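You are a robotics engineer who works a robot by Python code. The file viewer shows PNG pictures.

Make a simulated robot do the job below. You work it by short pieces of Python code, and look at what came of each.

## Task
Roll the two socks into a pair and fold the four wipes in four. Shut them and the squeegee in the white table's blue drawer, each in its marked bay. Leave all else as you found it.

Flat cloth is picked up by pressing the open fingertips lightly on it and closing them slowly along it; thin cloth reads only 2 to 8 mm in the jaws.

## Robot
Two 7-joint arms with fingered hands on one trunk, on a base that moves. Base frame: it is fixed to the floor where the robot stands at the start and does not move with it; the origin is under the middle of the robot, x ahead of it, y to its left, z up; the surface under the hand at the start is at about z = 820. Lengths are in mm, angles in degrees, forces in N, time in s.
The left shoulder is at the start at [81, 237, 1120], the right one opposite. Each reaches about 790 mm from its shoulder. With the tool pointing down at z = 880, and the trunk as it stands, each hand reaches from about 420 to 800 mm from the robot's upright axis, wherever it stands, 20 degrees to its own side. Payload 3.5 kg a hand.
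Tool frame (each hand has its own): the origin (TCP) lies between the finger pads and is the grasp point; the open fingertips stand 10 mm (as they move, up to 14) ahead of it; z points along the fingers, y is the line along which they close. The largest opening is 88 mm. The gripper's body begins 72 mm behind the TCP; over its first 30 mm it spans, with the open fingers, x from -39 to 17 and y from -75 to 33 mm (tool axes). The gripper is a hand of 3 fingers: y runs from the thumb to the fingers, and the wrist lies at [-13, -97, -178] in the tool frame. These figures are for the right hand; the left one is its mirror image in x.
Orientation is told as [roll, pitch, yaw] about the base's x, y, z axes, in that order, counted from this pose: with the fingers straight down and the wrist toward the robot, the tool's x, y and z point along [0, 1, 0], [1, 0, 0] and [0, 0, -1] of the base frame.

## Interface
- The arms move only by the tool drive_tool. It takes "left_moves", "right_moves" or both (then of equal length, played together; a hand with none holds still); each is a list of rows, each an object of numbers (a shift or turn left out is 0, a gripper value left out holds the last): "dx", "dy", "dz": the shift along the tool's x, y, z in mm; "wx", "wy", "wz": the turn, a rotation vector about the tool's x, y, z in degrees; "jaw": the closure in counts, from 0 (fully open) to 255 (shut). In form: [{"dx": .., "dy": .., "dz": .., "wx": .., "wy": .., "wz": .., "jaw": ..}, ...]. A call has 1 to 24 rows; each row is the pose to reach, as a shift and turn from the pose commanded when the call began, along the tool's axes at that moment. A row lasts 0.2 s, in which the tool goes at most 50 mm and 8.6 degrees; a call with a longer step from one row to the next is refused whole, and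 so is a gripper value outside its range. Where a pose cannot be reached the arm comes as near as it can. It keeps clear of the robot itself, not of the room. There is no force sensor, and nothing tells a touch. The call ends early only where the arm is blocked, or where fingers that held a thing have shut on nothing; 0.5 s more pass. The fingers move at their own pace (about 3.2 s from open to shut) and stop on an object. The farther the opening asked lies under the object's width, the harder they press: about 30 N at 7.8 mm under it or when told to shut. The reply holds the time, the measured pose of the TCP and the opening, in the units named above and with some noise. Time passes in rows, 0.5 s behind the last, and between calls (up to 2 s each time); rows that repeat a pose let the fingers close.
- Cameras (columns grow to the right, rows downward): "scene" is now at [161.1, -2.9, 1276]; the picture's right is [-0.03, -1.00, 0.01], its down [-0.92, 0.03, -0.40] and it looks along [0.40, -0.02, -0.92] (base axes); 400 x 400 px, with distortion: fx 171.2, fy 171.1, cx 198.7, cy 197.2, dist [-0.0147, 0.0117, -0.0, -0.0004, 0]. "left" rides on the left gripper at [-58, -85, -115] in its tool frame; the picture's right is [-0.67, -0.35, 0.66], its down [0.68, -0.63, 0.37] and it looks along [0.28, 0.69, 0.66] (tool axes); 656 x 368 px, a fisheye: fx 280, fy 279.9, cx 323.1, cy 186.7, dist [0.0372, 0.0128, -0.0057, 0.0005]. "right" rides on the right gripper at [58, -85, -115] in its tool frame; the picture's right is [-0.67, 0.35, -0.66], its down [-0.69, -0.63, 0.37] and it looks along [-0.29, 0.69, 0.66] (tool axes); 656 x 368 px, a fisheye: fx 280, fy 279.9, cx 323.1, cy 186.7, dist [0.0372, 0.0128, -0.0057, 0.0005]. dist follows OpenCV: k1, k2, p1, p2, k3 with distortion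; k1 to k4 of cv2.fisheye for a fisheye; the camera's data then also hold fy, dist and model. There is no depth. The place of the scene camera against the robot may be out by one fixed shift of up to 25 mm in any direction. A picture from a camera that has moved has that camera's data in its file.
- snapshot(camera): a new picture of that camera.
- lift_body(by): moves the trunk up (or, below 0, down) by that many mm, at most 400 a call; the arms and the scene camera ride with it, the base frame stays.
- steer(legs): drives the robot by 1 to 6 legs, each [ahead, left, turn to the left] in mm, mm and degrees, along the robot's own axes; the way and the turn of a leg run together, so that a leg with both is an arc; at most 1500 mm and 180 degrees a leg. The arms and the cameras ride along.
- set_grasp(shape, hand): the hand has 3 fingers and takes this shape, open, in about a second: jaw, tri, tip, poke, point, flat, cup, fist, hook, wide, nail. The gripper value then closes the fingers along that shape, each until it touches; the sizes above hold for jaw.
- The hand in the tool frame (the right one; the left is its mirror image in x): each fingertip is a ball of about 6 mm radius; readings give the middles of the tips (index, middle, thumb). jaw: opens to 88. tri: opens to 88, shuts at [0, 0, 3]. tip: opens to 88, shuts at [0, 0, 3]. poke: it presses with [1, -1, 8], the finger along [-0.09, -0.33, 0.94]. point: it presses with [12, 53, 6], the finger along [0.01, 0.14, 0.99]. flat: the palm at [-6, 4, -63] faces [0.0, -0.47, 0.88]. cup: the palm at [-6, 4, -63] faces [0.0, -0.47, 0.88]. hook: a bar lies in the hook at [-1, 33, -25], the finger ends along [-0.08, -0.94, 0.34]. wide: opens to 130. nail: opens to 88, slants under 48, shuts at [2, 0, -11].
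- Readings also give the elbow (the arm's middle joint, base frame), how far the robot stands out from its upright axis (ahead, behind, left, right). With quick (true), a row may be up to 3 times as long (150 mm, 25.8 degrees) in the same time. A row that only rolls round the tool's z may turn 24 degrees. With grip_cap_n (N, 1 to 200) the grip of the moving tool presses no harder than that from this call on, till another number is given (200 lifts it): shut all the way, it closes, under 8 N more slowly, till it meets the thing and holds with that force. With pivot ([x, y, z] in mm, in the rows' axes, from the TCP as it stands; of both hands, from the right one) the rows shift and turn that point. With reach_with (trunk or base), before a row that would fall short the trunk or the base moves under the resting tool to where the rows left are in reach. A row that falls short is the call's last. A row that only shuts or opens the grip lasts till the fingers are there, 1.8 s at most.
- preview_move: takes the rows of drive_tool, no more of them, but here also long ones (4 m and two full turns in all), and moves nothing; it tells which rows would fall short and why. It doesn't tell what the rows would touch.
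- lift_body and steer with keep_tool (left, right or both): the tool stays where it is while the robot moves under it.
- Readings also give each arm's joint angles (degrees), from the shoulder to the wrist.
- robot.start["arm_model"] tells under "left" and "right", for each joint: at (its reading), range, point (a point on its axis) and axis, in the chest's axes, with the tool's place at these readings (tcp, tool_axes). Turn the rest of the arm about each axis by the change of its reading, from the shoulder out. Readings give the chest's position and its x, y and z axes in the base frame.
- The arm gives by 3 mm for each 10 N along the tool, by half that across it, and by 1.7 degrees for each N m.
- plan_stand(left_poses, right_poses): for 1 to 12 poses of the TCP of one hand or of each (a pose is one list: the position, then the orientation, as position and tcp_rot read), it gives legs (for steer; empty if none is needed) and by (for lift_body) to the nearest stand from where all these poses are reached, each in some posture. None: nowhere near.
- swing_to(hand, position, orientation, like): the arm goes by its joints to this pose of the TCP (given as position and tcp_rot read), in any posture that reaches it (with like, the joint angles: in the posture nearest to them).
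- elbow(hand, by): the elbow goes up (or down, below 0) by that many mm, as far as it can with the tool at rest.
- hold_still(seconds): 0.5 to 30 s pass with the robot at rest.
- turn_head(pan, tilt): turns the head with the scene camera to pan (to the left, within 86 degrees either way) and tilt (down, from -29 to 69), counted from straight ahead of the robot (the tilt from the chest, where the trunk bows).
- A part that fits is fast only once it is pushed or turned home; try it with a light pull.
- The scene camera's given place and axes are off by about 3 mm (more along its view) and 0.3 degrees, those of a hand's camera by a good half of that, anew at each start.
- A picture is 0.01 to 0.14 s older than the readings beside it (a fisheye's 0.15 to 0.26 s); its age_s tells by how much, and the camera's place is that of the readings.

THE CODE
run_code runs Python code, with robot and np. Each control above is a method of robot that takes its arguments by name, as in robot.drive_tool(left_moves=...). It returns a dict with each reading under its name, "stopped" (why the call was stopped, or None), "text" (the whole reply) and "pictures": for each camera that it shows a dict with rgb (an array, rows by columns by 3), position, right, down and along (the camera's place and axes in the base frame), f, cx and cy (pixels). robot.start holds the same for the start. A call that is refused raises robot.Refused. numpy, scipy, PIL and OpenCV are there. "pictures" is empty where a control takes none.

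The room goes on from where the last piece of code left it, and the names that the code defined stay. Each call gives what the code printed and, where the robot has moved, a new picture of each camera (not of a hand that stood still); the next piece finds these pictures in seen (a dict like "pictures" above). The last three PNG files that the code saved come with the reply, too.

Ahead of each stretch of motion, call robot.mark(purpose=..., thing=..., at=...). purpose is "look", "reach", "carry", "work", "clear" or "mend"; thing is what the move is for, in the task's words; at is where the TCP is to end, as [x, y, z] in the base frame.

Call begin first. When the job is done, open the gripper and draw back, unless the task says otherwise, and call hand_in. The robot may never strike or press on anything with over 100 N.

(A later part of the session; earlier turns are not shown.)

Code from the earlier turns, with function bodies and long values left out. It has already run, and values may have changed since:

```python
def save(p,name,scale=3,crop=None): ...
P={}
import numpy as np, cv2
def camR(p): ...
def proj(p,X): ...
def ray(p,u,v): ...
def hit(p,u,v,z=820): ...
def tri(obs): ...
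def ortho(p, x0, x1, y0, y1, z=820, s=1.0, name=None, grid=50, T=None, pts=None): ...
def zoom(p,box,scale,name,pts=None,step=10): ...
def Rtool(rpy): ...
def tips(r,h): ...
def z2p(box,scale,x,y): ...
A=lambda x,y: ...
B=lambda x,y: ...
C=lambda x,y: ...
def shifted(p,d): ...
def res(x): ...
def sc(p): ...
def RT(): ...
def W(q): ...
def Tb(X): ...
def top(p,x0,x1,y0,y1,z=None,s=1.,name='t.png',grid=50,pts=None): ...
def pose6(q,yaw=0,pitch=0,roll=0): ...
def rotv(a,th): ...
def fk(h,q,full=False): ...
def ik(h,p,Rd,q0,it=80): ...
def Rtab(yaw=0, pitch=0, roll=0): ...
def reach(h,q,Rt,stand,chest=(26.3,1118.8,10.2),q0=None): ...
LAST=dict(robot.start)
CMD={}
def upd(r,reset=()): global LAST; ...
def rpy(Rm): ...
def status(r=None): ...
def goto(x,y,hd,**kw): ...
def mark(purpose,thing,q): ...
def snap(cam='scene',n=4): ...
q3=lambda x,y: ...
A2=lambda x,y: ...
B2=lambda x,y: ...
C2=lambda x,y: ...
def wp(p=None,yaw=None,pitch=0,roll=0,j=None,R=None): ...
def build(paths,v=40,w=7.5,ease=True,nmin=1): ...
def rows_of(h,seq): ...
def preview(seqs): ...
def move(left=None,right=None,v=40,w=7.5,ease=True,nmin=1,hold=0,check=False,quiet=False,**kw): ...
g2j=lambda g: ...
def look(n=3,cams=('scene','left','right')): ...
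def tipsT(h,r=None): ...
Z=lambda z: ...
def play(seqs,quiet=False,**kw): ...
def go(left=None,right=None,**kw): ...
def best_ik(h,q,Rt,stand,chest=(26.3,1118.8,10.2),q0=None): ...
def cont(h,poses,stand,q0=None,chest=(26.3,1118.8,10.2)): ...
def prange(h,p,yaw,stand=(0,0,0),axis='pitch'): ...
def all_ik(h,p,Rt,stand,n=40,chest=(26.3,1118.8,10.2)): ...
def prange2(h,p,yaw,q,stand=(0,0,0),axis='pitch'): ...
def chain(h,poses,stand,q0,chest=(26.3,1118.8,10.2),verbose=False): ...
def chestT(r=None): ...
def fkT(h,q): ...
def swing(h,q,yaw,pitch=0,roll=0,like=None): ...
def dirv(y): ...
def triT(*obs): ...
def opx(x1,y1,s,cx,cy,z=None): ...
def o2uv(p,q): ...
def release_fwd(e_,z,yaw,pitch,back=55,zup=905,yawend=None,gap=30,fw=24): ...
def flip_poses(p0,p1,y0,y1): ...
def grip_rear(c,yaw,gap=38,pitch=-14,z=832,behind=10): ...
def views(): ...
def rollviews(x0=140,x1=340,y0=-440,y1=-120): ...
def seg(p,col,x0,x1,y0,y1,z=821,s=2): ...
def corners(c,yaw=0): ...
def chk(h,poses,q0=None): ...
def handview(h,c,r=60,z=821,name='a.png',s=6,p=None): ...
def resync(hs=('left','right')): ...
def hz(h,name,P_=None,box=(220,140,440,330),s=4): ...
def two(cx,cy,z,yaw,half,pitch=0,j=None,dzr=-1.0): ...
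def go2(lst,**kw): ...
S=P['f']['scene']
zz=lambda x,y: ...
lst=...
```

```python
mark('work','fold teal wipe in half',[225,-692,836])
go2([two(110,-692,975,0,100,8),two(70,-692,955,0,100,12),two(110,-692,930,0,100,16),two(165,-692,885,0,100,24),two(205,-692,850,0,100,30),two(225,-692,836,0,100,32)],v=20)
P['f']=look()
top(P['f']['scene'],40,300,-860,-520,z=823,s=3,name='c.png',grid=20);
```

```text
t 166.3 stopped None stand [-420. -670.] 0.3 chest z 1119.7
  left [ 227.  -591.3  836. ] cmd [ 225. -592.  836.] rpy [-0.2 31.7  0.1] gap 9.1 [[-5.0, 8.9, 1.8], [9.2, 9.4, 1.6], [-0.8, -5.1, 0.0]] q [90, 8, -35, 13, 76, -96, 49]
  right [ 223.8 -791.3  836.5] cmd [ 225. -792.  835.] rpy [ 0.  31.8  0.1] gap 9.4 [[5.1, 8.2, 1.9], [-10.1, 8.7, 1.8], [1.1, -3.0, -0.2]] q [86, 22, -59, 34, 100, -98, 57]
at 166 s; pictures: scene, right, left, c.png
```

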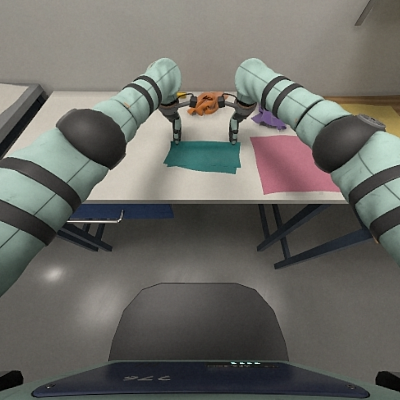

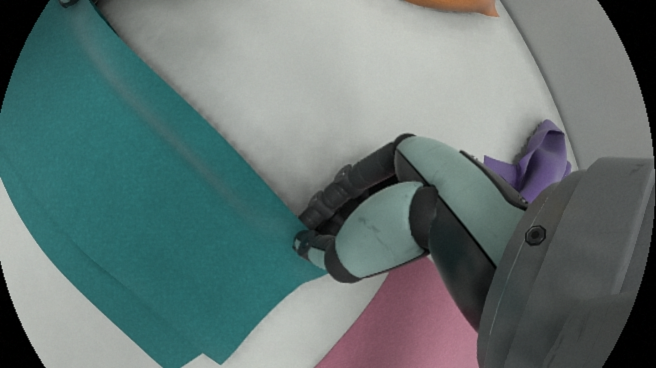

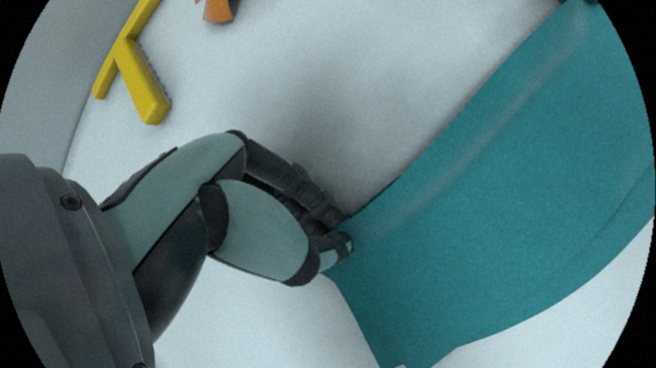

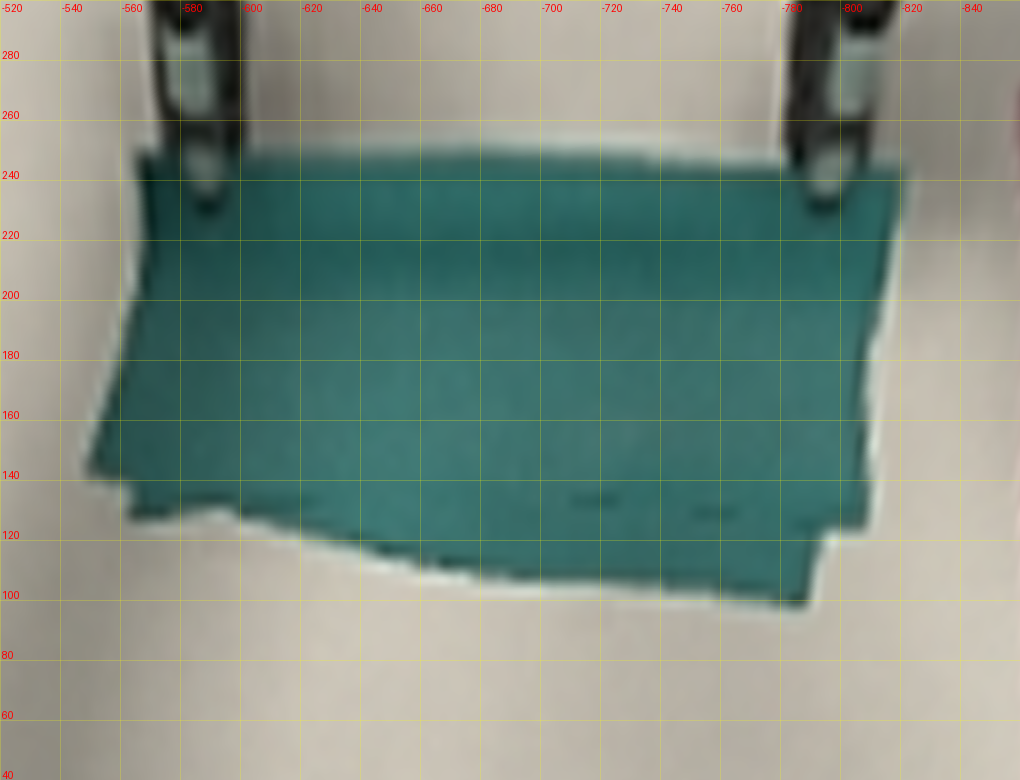

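```python
mark('clear','teal wipe',[240,-692,900])
go2([two(228,-692,838,0,100,20,j=g2j(24))],ease=False,hold=1,quiet=True)
go2([two(246,-692,846,0,100,12,j=g2j(30)),two(245,-692,880,0,110,0,j=g2j(36)),two(215,-692,905,0,135,0)],v=25)
P['f']=look()
top(P['f']['scene'],40,300,-860,-520,z=823,s=3,name='c.png',grid=20);
```

```text
t 170.6 stopped None stand [-420. -670.] 0.3 chest z 1118.7
  left [ 213.5 -555.6  905.3] cmd [ 215. -557.  905.] rpy [ 0.1 -0.1  0.1] gap 35.0 [[-5.5, 23.0, 3.5], [9.3, 23.9, 2.5], [-0.5, -25.2, 2.1]] q [66, 33, -38, 88, 65, -104, 81]
  right [ 213.4 -825.8  906.1] cmd [ 215. -827.  904.] rpy [-0.   0.1  0.1] gap 34.8 [[5.2, 22.9, 4.4], [-8.9, 22.7, 2.9], [0.2, -24.5, 3.4]] q [77, 50, -60, 91, 74, -86, 84]
at 171 s; pictures: scene, right, left, c.png
```

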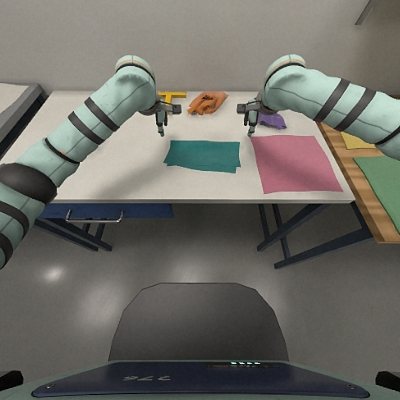

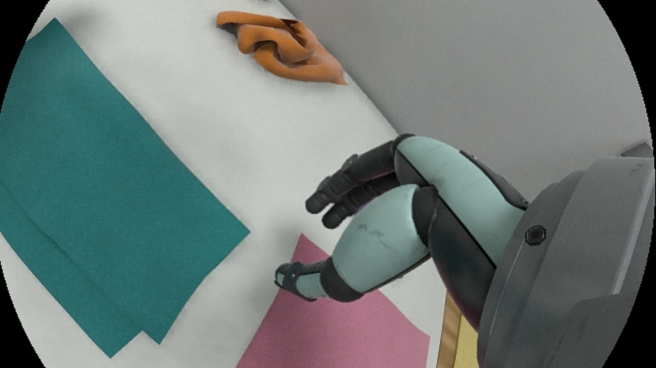

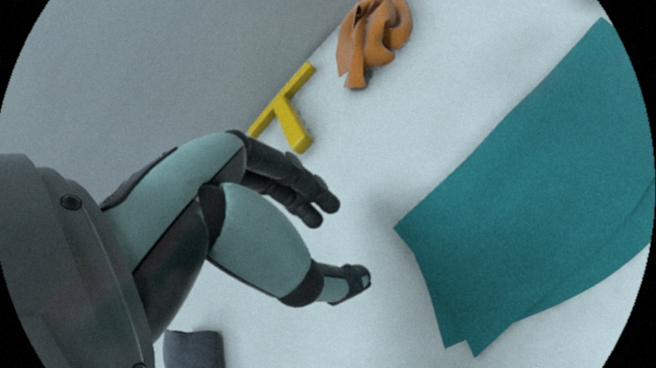

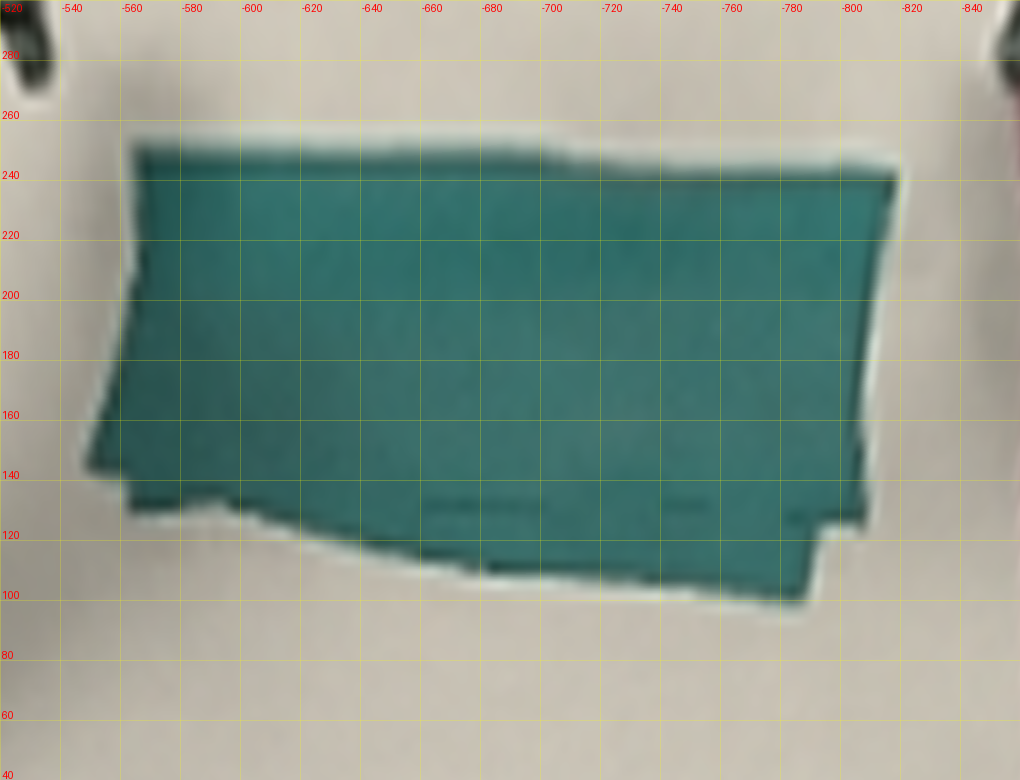

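```python
top(P['f']['right'],80,260,-840,-700,z=822,s=5,name='a.png',grid=10);
top(P['f']['left'],80,270,-660,-520,z=822,s=5,name='b.png',grid=10);
```

```text
at 171 s; pictures: a.png, b.png
```

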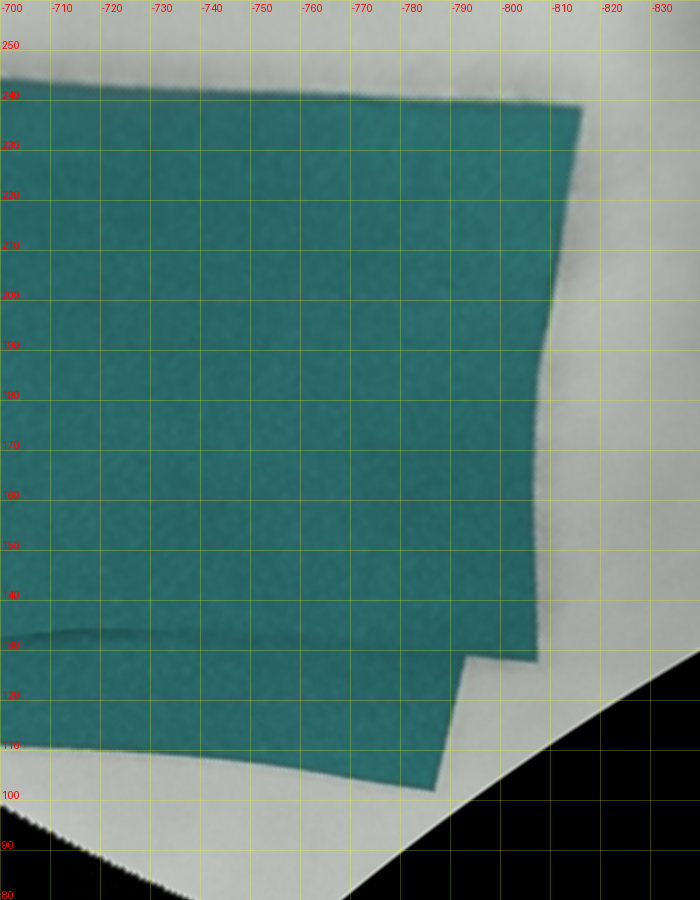

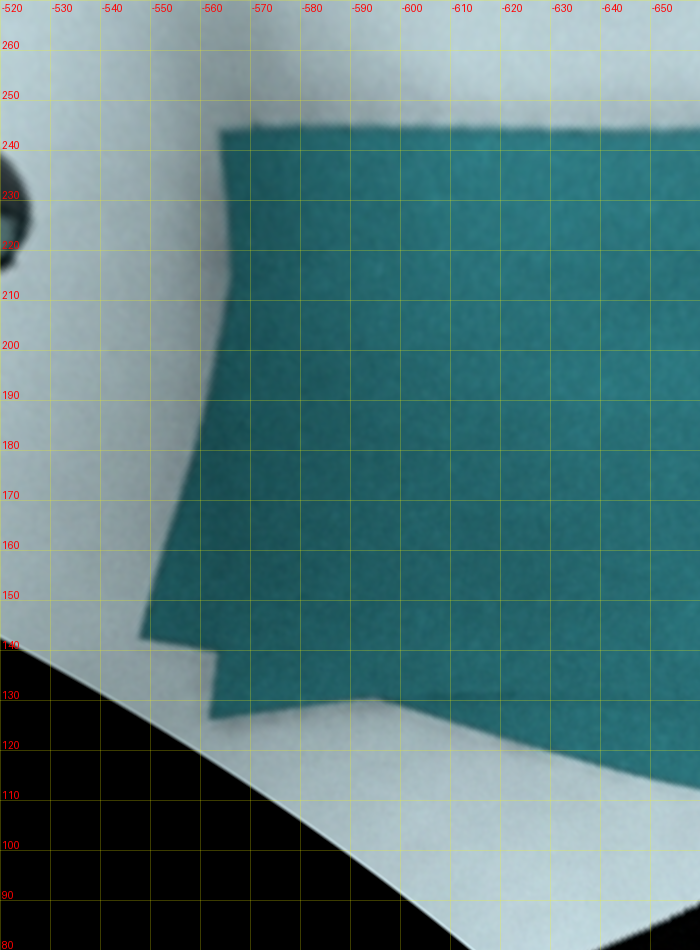

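```python
def tcp_for_tip(h,i,q,Rm): return np.array(q,float)-Rm@np.array(LAST[h+'_fingertips'][i])
Rm=Rtab(0,-15); t0=tcp_for_tip('right',2,[135,-803,827],Rm)+np.array([1.3,-1.2,0]); print(t0)
mark('mend','teal wipe top corner',t0)
go(right=[wp(t0+Z(18),R=Rm),wp(t0-Z(3),R=Rm)],v=[30,10])
go(right=[wp(t0-Z(3)+np.array([-24,6,0]))],v=6)
P['f']=look(cams=('scene','right'))
top(P['f']['scene'],40,300,-860,-520,z=823,s=3,name='c.png',grid=20);
```

```text
[ 159.08519799 -804.4         836.62521441]
t 172.2 stopped None stand [-420. -670.] 0.3 chest z 1118.5
  left [ 213.1 -555.5  905.6] cmd [ 215. -557.  905.] rpy [ 0.  -0.1  0.1] gap 35.0 [[-5.5, 23.0, 3.5], [9.3, 23.9, 2.5], [-0.5, -25.2, 2.1]] q [66, 33, -38, 88, 65, -104, 81]
  right [ 158.  -803.5  836.2] cmd [ 159.1 -804.4  833.6] rpy [ -0.1 -15.2  -0. ] gap 35.0 [[5.2, 22.9, 4.4], [-8.9, 22.7, 2.9], [0.1, -24.1, 2.1]] q [64, 50, -66, 110, 41, -86, 106]
t 173.8 stopped None stand [-420. -670.] 0.3 chest z 1119.2
  left [ 213.5 -555.6  905.2] cmd [ 215. -557.  905.] rpy [ 0.  -0.1  0.1] gap 35.0 [[-5.5, 23.0, 3.5], [9.3, 23.9, 2.5], [-0.5, -25.2, 2.1]] q [66, 33, -38, 88, 65, -104, 81]
  right [ 133.6 -797.5  836. ] cmd [ 135.1 -798.4  833.6] rpy [ -0.1 -15.1   0. ] gap 36.2 [[5.2, 22.9, 4.4], [-8.9, 22.7, 2.9], [0.3, -24.9, 2.1]] q [62, 51, -66, 115, 42, -91, 110]
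at 174 s; pictures: scene, right, c.png
```

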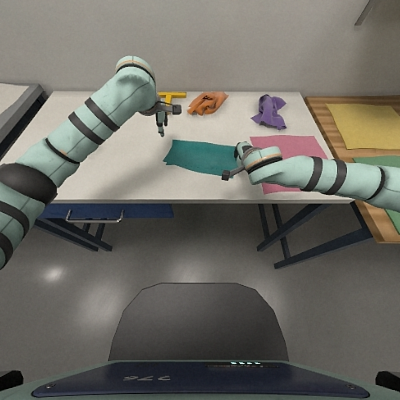

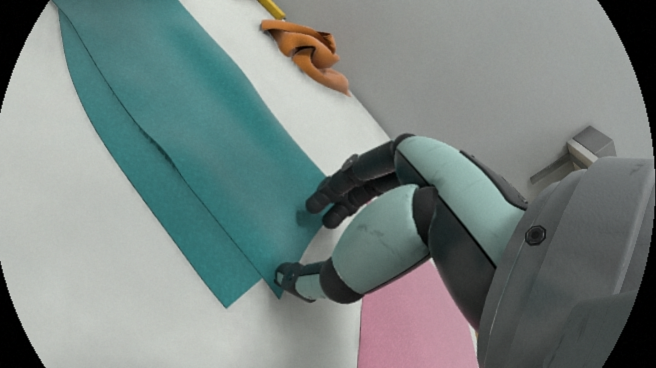

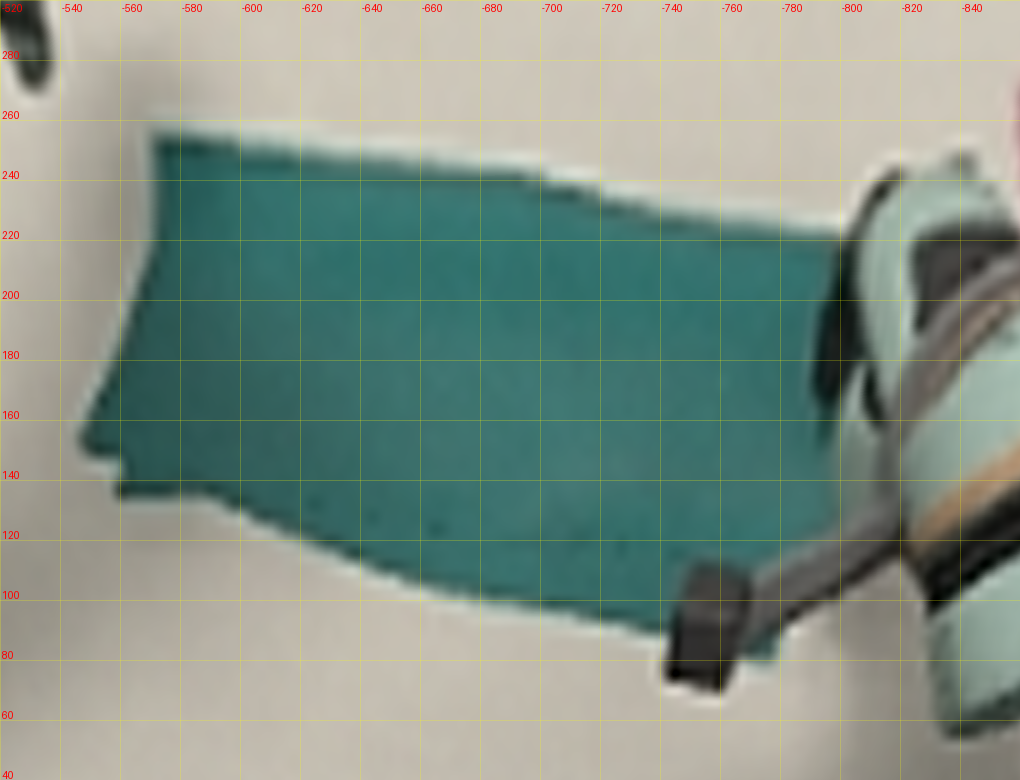

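```python
top(P['f']['right'],60,240,-830,-620,z=822,s=4,name='a.png',grid=10,pts=[[107,-700]]);
Rl=Rtab(-70,12,12); t1=tcp_for_tip('left',0,[107,-700,828],Rl)+np.array([1.3,-1.4,0]); print(t1)
for nm,pt in(('cam',[-58,-85,-115]),('knuckle',[0,50,-50]),('wrist',[13,-97,-178])): print(nm,np.round(t1+Rl@pt))
print('rcam',CMD['right'][0]+CMD['right'][1]@[58,-85,-115])
move(left=[wp([150,-630,880],-45,8,8),wp(t1+Z(15),R=Rl),wp(t1-Z(3),R=Rl)],v=[35,30,10],check=True);
```

```text
[ 105.30176297 -679.56051995  837.24919921]
cam [   8. -649.  953.]
knuckle [ 116. -739.  875.]
wrist [  63. -633. 1030.]
rcam [  23.21731257 -740.4         922.7070656 ]
13 rows: every row is in reach
left fingertips at the last pose, as now bent (base frame): [[361.0, -405.0, 824.0], [375.0, -406.0, 828.0], [362.0, -359.0, 837.0]]
at 174 s; pictures: scene, a.png
```

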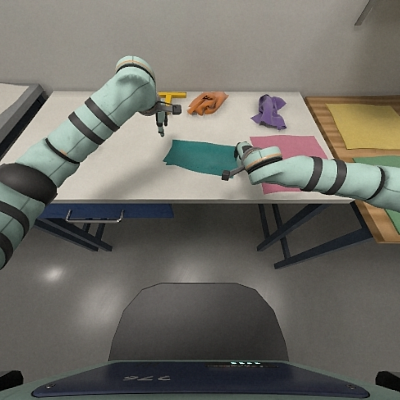

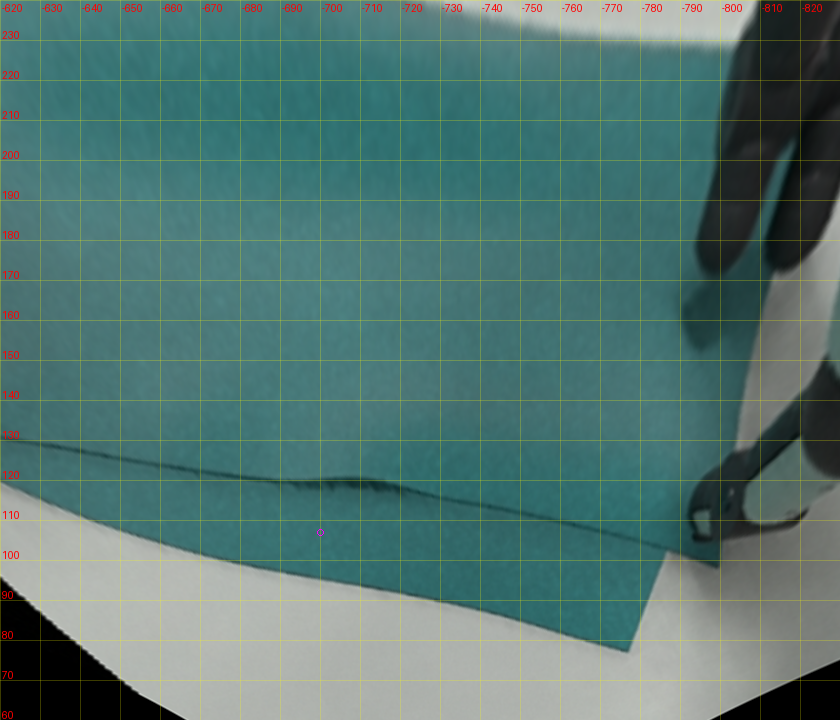

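```python
mark('reach','teal wipe, middle',[180,-678,832])
go([wp([215,-570,905],-15),wp([195,-630,890],-60,j=g2j(46)),wp([180,-676,856],-100,j=g2j(46))],[wp([135,-800,865],0,-12),wp([150,-860,900],0,-4),wp([160,-900,920],0,0)])
P['f']=look()
top(P['f']['scene'],40,300,-860,-520,z=823,s=3,name='c.png',grid=20,pts=tipsT('left'));
top(P['f']['left'],40,300,-860,-520,z=822,s=3,name='a.png',grid=20,pts=tipsT('left'));
```

```text
t 178.1 stopped None stand [-420. -670.] 0.3 chest z 1119.2
  left [ 180.  -674.6  856.3] cmd [ 180. -676.  856.] rpy [ 1.000e-01 -1.000e-01 -1.001e+02] gap 45.1 [[-6.0, 29.6, 2.8], [8.4, 29.0, 3.0], [0.5, -28.8, 2.1]] q [77, 15, -33, 44, 111, -100, -38]
  right [ 159.  -899.3  921.4] cmd [ 160. -900.  920.] rpy [-0.  -0.3  0.1] gap 36.2 [[5.2, 22.9, 4.4], [-8.9, 22.7, 2.9], [0.3, -24.9, 2.1]] q [70, 67, -56, 108, 78, -84, 84]
at 178 s; pictures: scene, right, left, c.png, a.png
```

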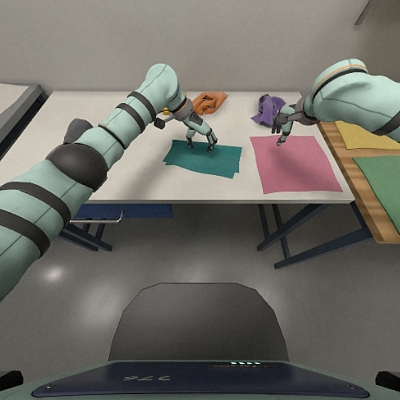

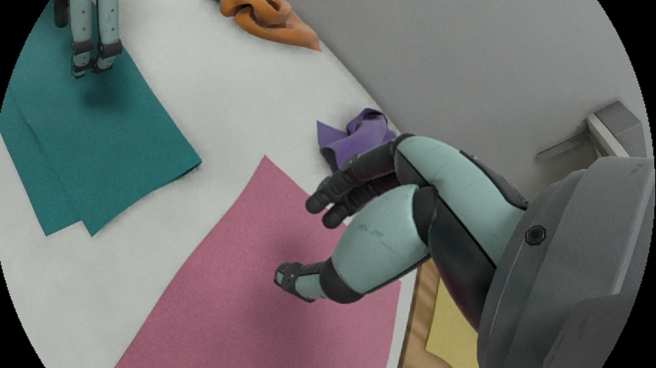

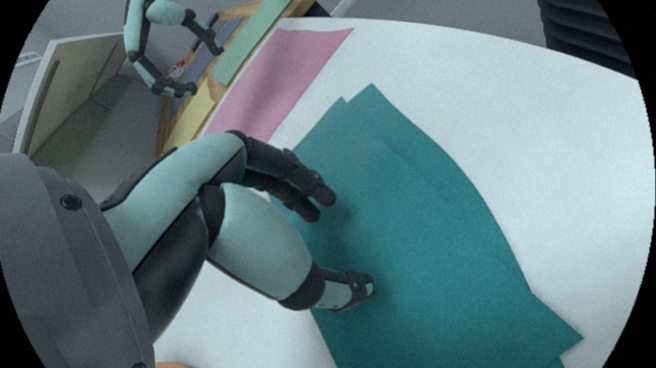

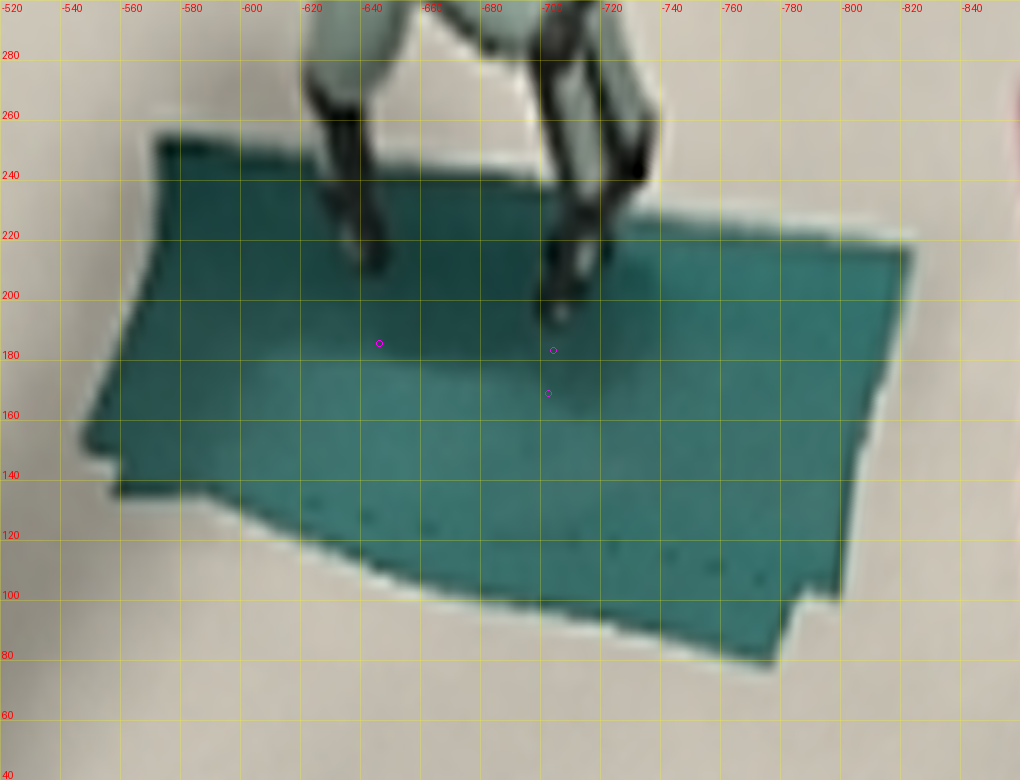

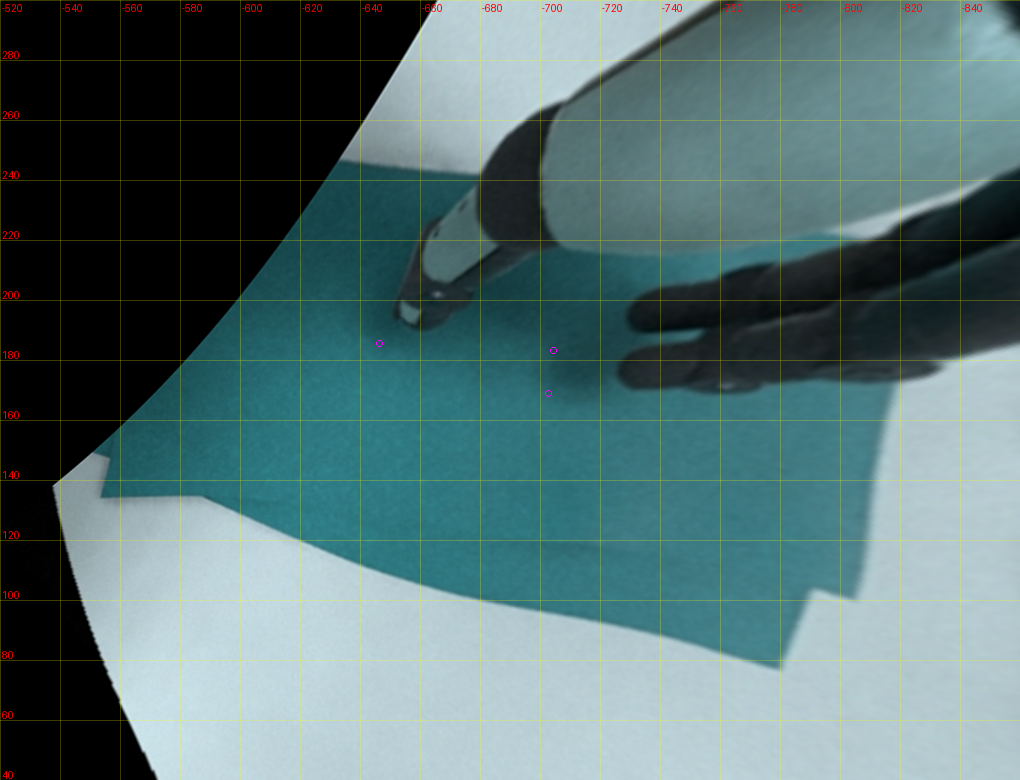

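```python
go(left=[wp([173,-684,826.5],-102)],v=12)
go(left=[wp(j=255)],ease=False,grip_cap_n=14)
P['f']=look()
top(P['f']['scene'],40,300,-860,-520,z=823,s=3,name='c.png',grid=20,pts=tipsT('left'));
hz('left','a.png',box=(200,60,600,368),s=3)
```

```text
t 179.2 stopped None stand [-420. -670.] 0.3 chest z 1119.5
  left [ 172.9 -682.   830.7] cmd [ 173.  -684.   826.5] rpy [   0.5   -0.2 -101.9] gap 45.4 [[-5.2, 29.3, 3.8], [8.9, 28.3, 3.0], [0.0, -30.6, 2.3]] q [75, 12, -34, 42, 109, -98, -43]
  right [ 158.2 -899.1  922.1] cmd [ 160. -900.  920.] rpy [-0.  -0.3  0.1] gap 36.2 [[5.2, 22.9, 4.4], [-8.9, 22.7, 2.9], [0.3, -24.9, 2.1]] q [70, 67, -56, 108, 78, -84, 84]
t 181.7 stopped None stand [-420. -670.] 0.3 chest z 1119.3
  left [ 172.2 -682.9  829.8] cmd [ 173.  -684.   826.5] rpy [ 4.000e-01 -1.000e-01 -1.019e+02] gap 8.4 [[-4.3, 8.2, 2.1], [9.0, 8.9, 1.6], [-1.2, -4.4, -0.1]] q [75, 12, -34, 42, 109, -98, -43]
  right [ 158.3 -899.3  921.8] cmd [ 160. -900.  920.] rpy [-0.  -0.3  0.1] gap 36.2 [[5.2, 22.9, 4.4], [-8.9, 22.7, 2.9], [0.3, -24.9, 2.1]] q [70, 67, -56, 108, 78, -84, 84]
at 182 s; pictures: scene, left, c.png, a.png
```

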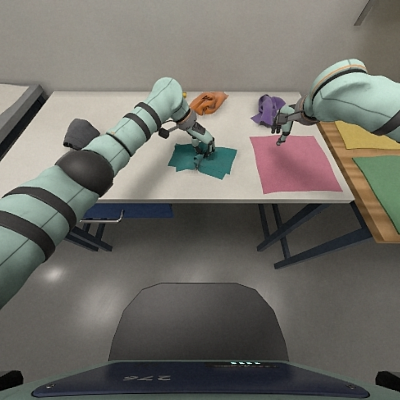

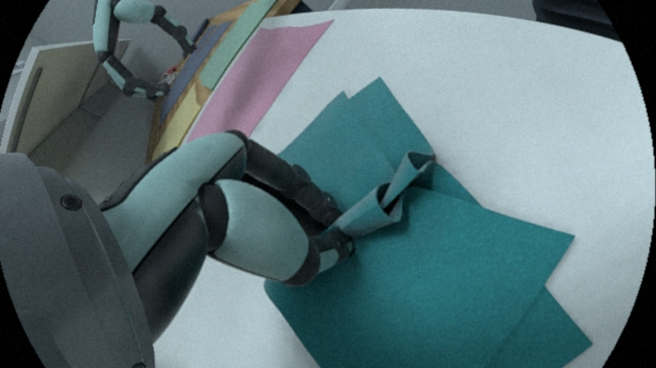

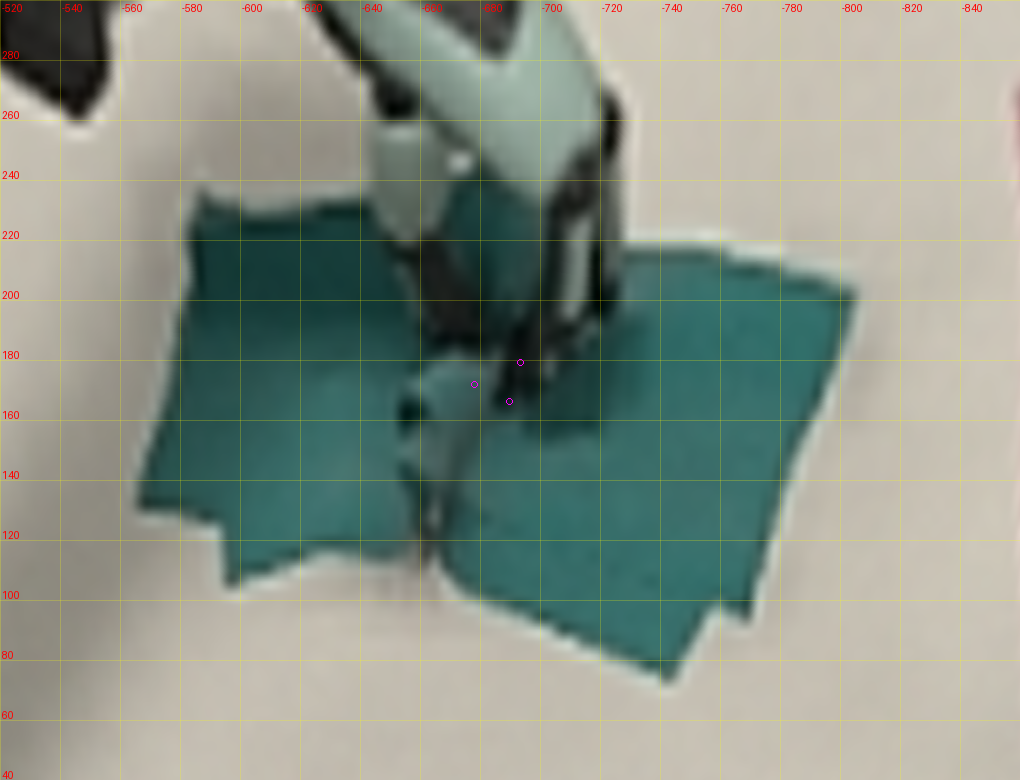

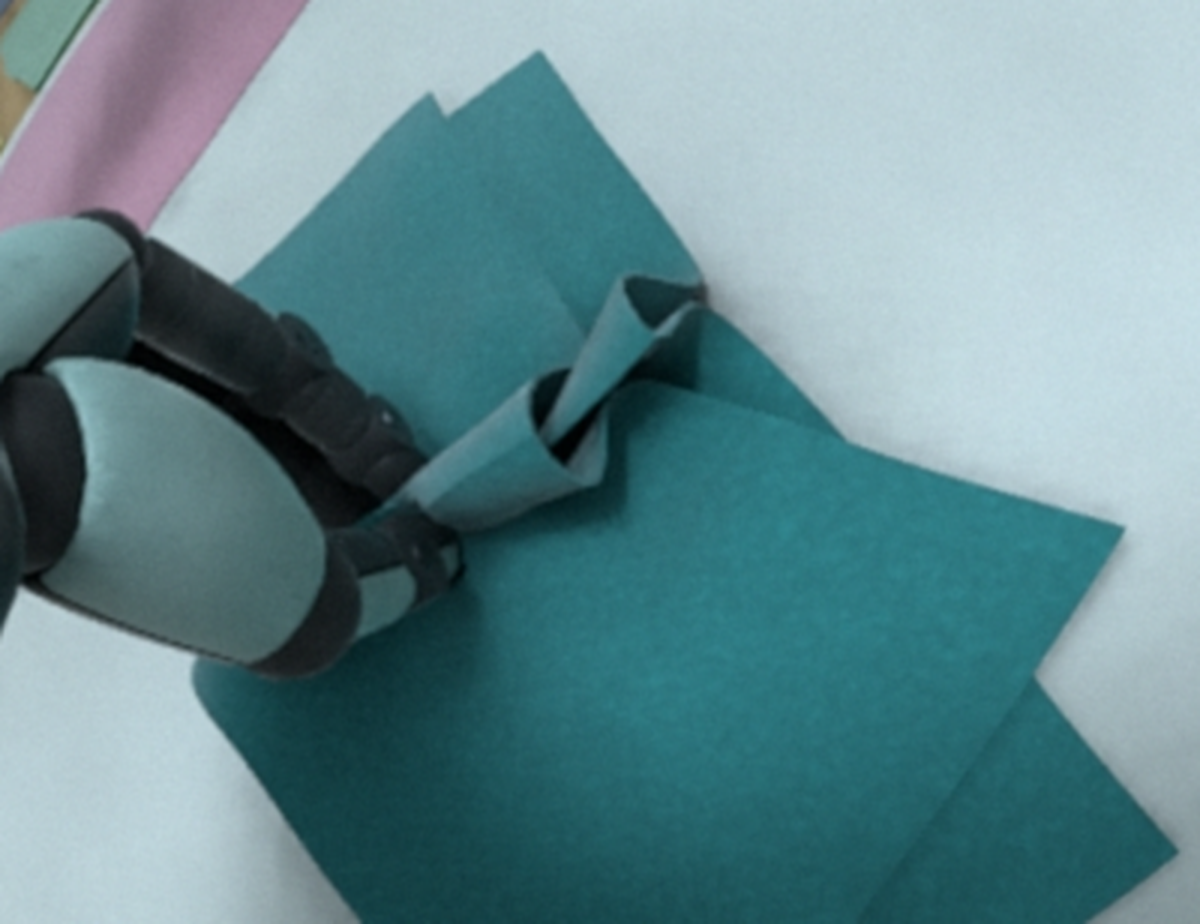

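```python
mark('work','fold teal wipe in four',[150,-660,975])
go(left=[wp([173,-684,855],-102),wp([150,-670,975],-95)],v=[10,22])
P['f']=look()
save(snap('scene',6),'c.png',10,(140,80,270,180))
hz('left','a.png',box=(200,60,600,368),s=3); hz('right','b.png',box=(0,0,300,260),s=3)
```

```text
t 184.7 stopped None stand [-420. -670.] 0.3 chest z 1119.1
  left [ 148.6 -667.9  975.7] cmd [ 150. -670.  975.] rpy [  0.3   0.3 -95.2] gap 6.2 [[-5.2, 7.3, 3.1], [8.9, 7.2, 2.8], [-1.7, -3.6, 1.0]] q [80, 25, -34, 69, 120, -108, -10]
  right [ 159.2 -899.1  921.4] cmd [ 160. -900.  920.] rpy [-0.  -0.3  0.1] gap 36.2 [[5.2, 22.9, 4.4], [-8.9, 22.7, 2.9], [0.3, -24.9, 2.1]] q [70, 67, -56, 108, 78, -84, 84]
at 186 s; pictures: scene, left, c.png, a.png, b.png
```

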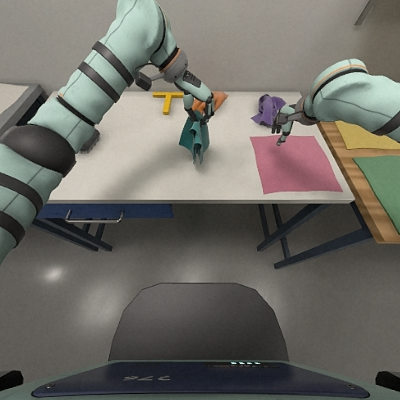

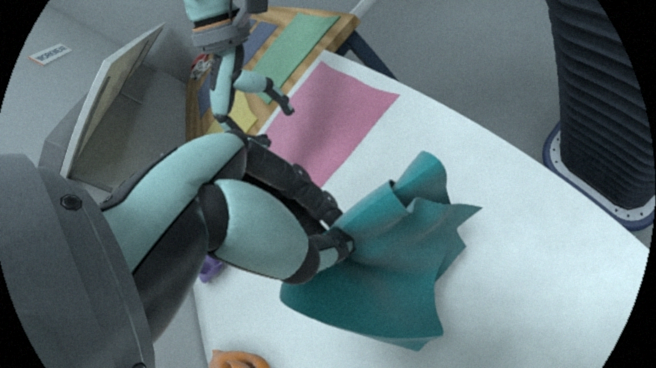

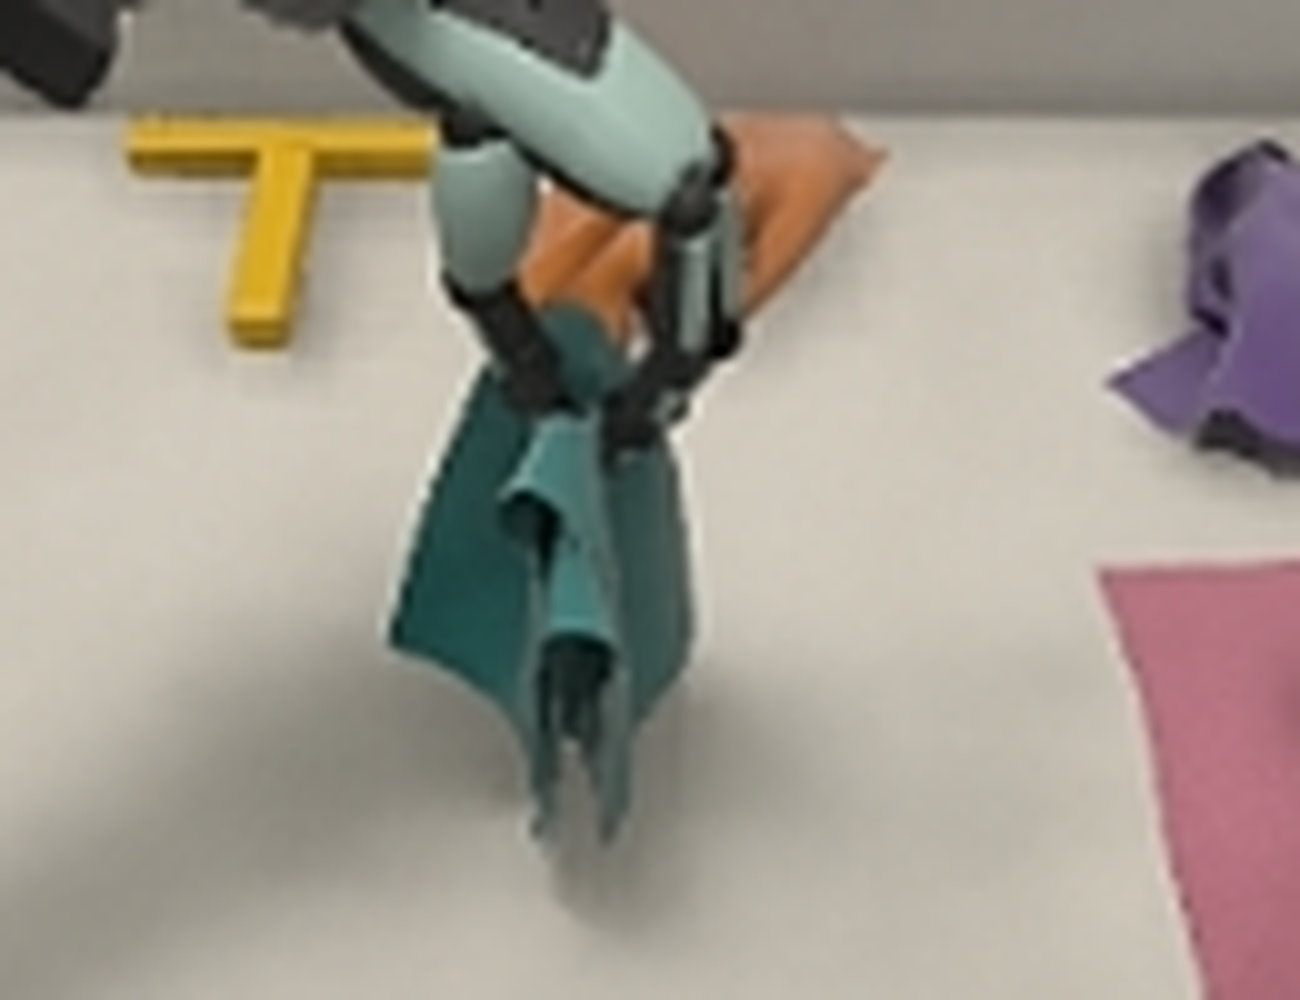

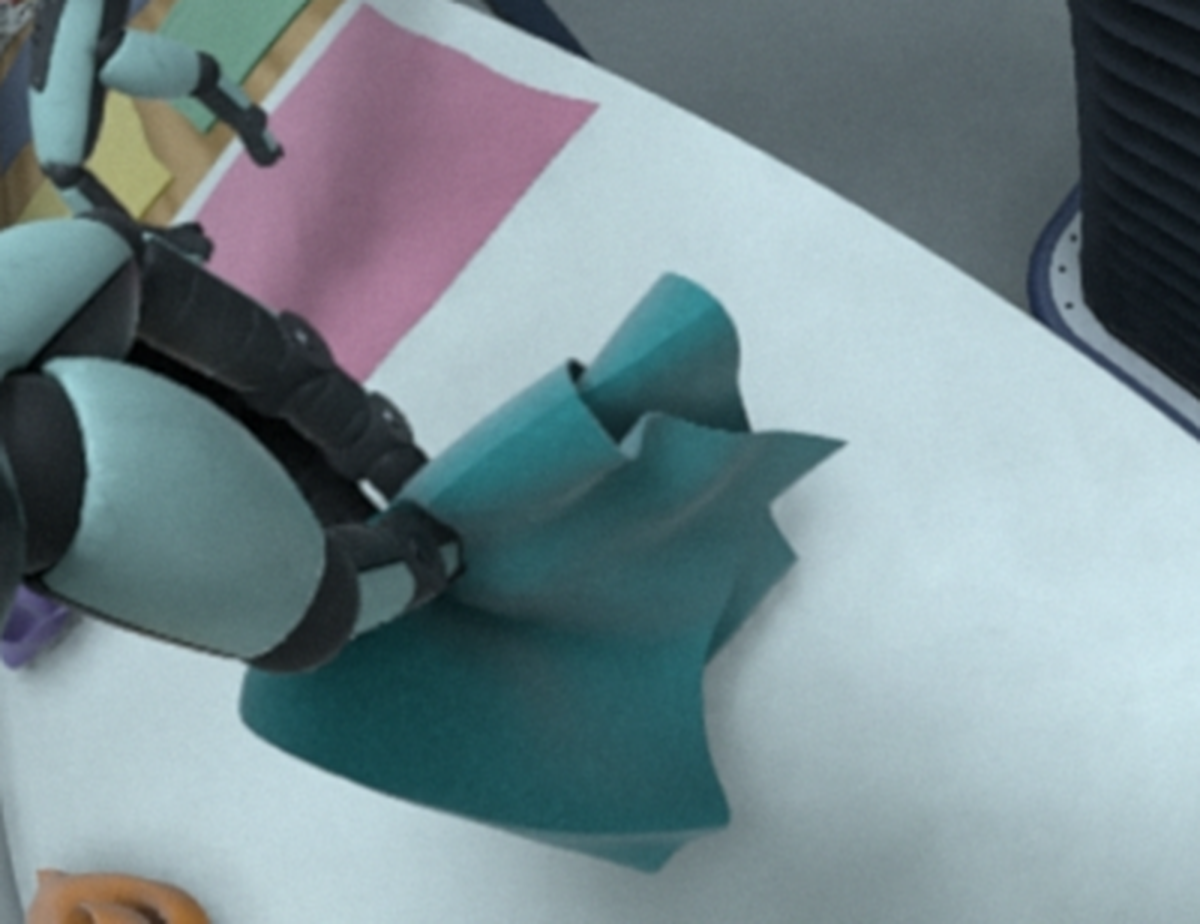

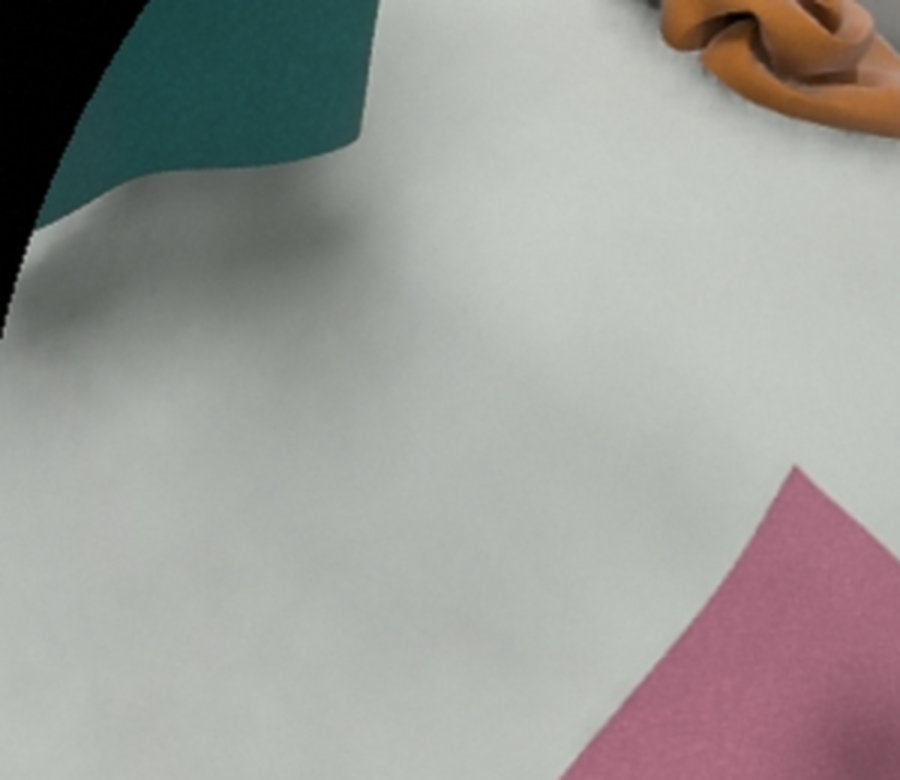

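```python
go(left=[wp([125,-500,985],-90,5),wp([112,-385,966],-90,10),wp([110,-430,942],-90,15),wp([108,-490,897],-90,25),wp([106,-538,854],-90,35),wp([106,-560,838],-90,38)],v=[35,25,18,18,18,14])
P['f']=look()
top(P['f']['scene'],0,260,-640,-340,z=825,s=3,name='c.png',grid=20,pts=tipsT('left'));
hz('left','a.png',box=(200,60,600,368),s=3)
```

```text
t 191.4 stopped None stand [-420. -670.] 0.3 chest z 1119.0
  left [ 105.3 -558.3  837.9] cmd [ 106. -560.  838.] rpy [  0.2  38.  -89.9] gap 6.0 [[-4.8, 8.3, 3.2], [8.9, 7.2, 2.8], [-1.7, -3.6, 1.0]] q [72, 32, -54, 82, 107, -120, 9]
  right [ 159.  -899.   921.5] cmd [ 160. -900.  920.] rpy [-0.  -0.3  0.1] gap 36.2 [[5.2, 22.9, 4.4], [-8.9, 22.7, 2.9], [0.3, -24.9, 2.1]] q [71, 68, -58, 108, 78, -83, 84]
at 191 s; pictures: scene, left, c.png, a.png
```

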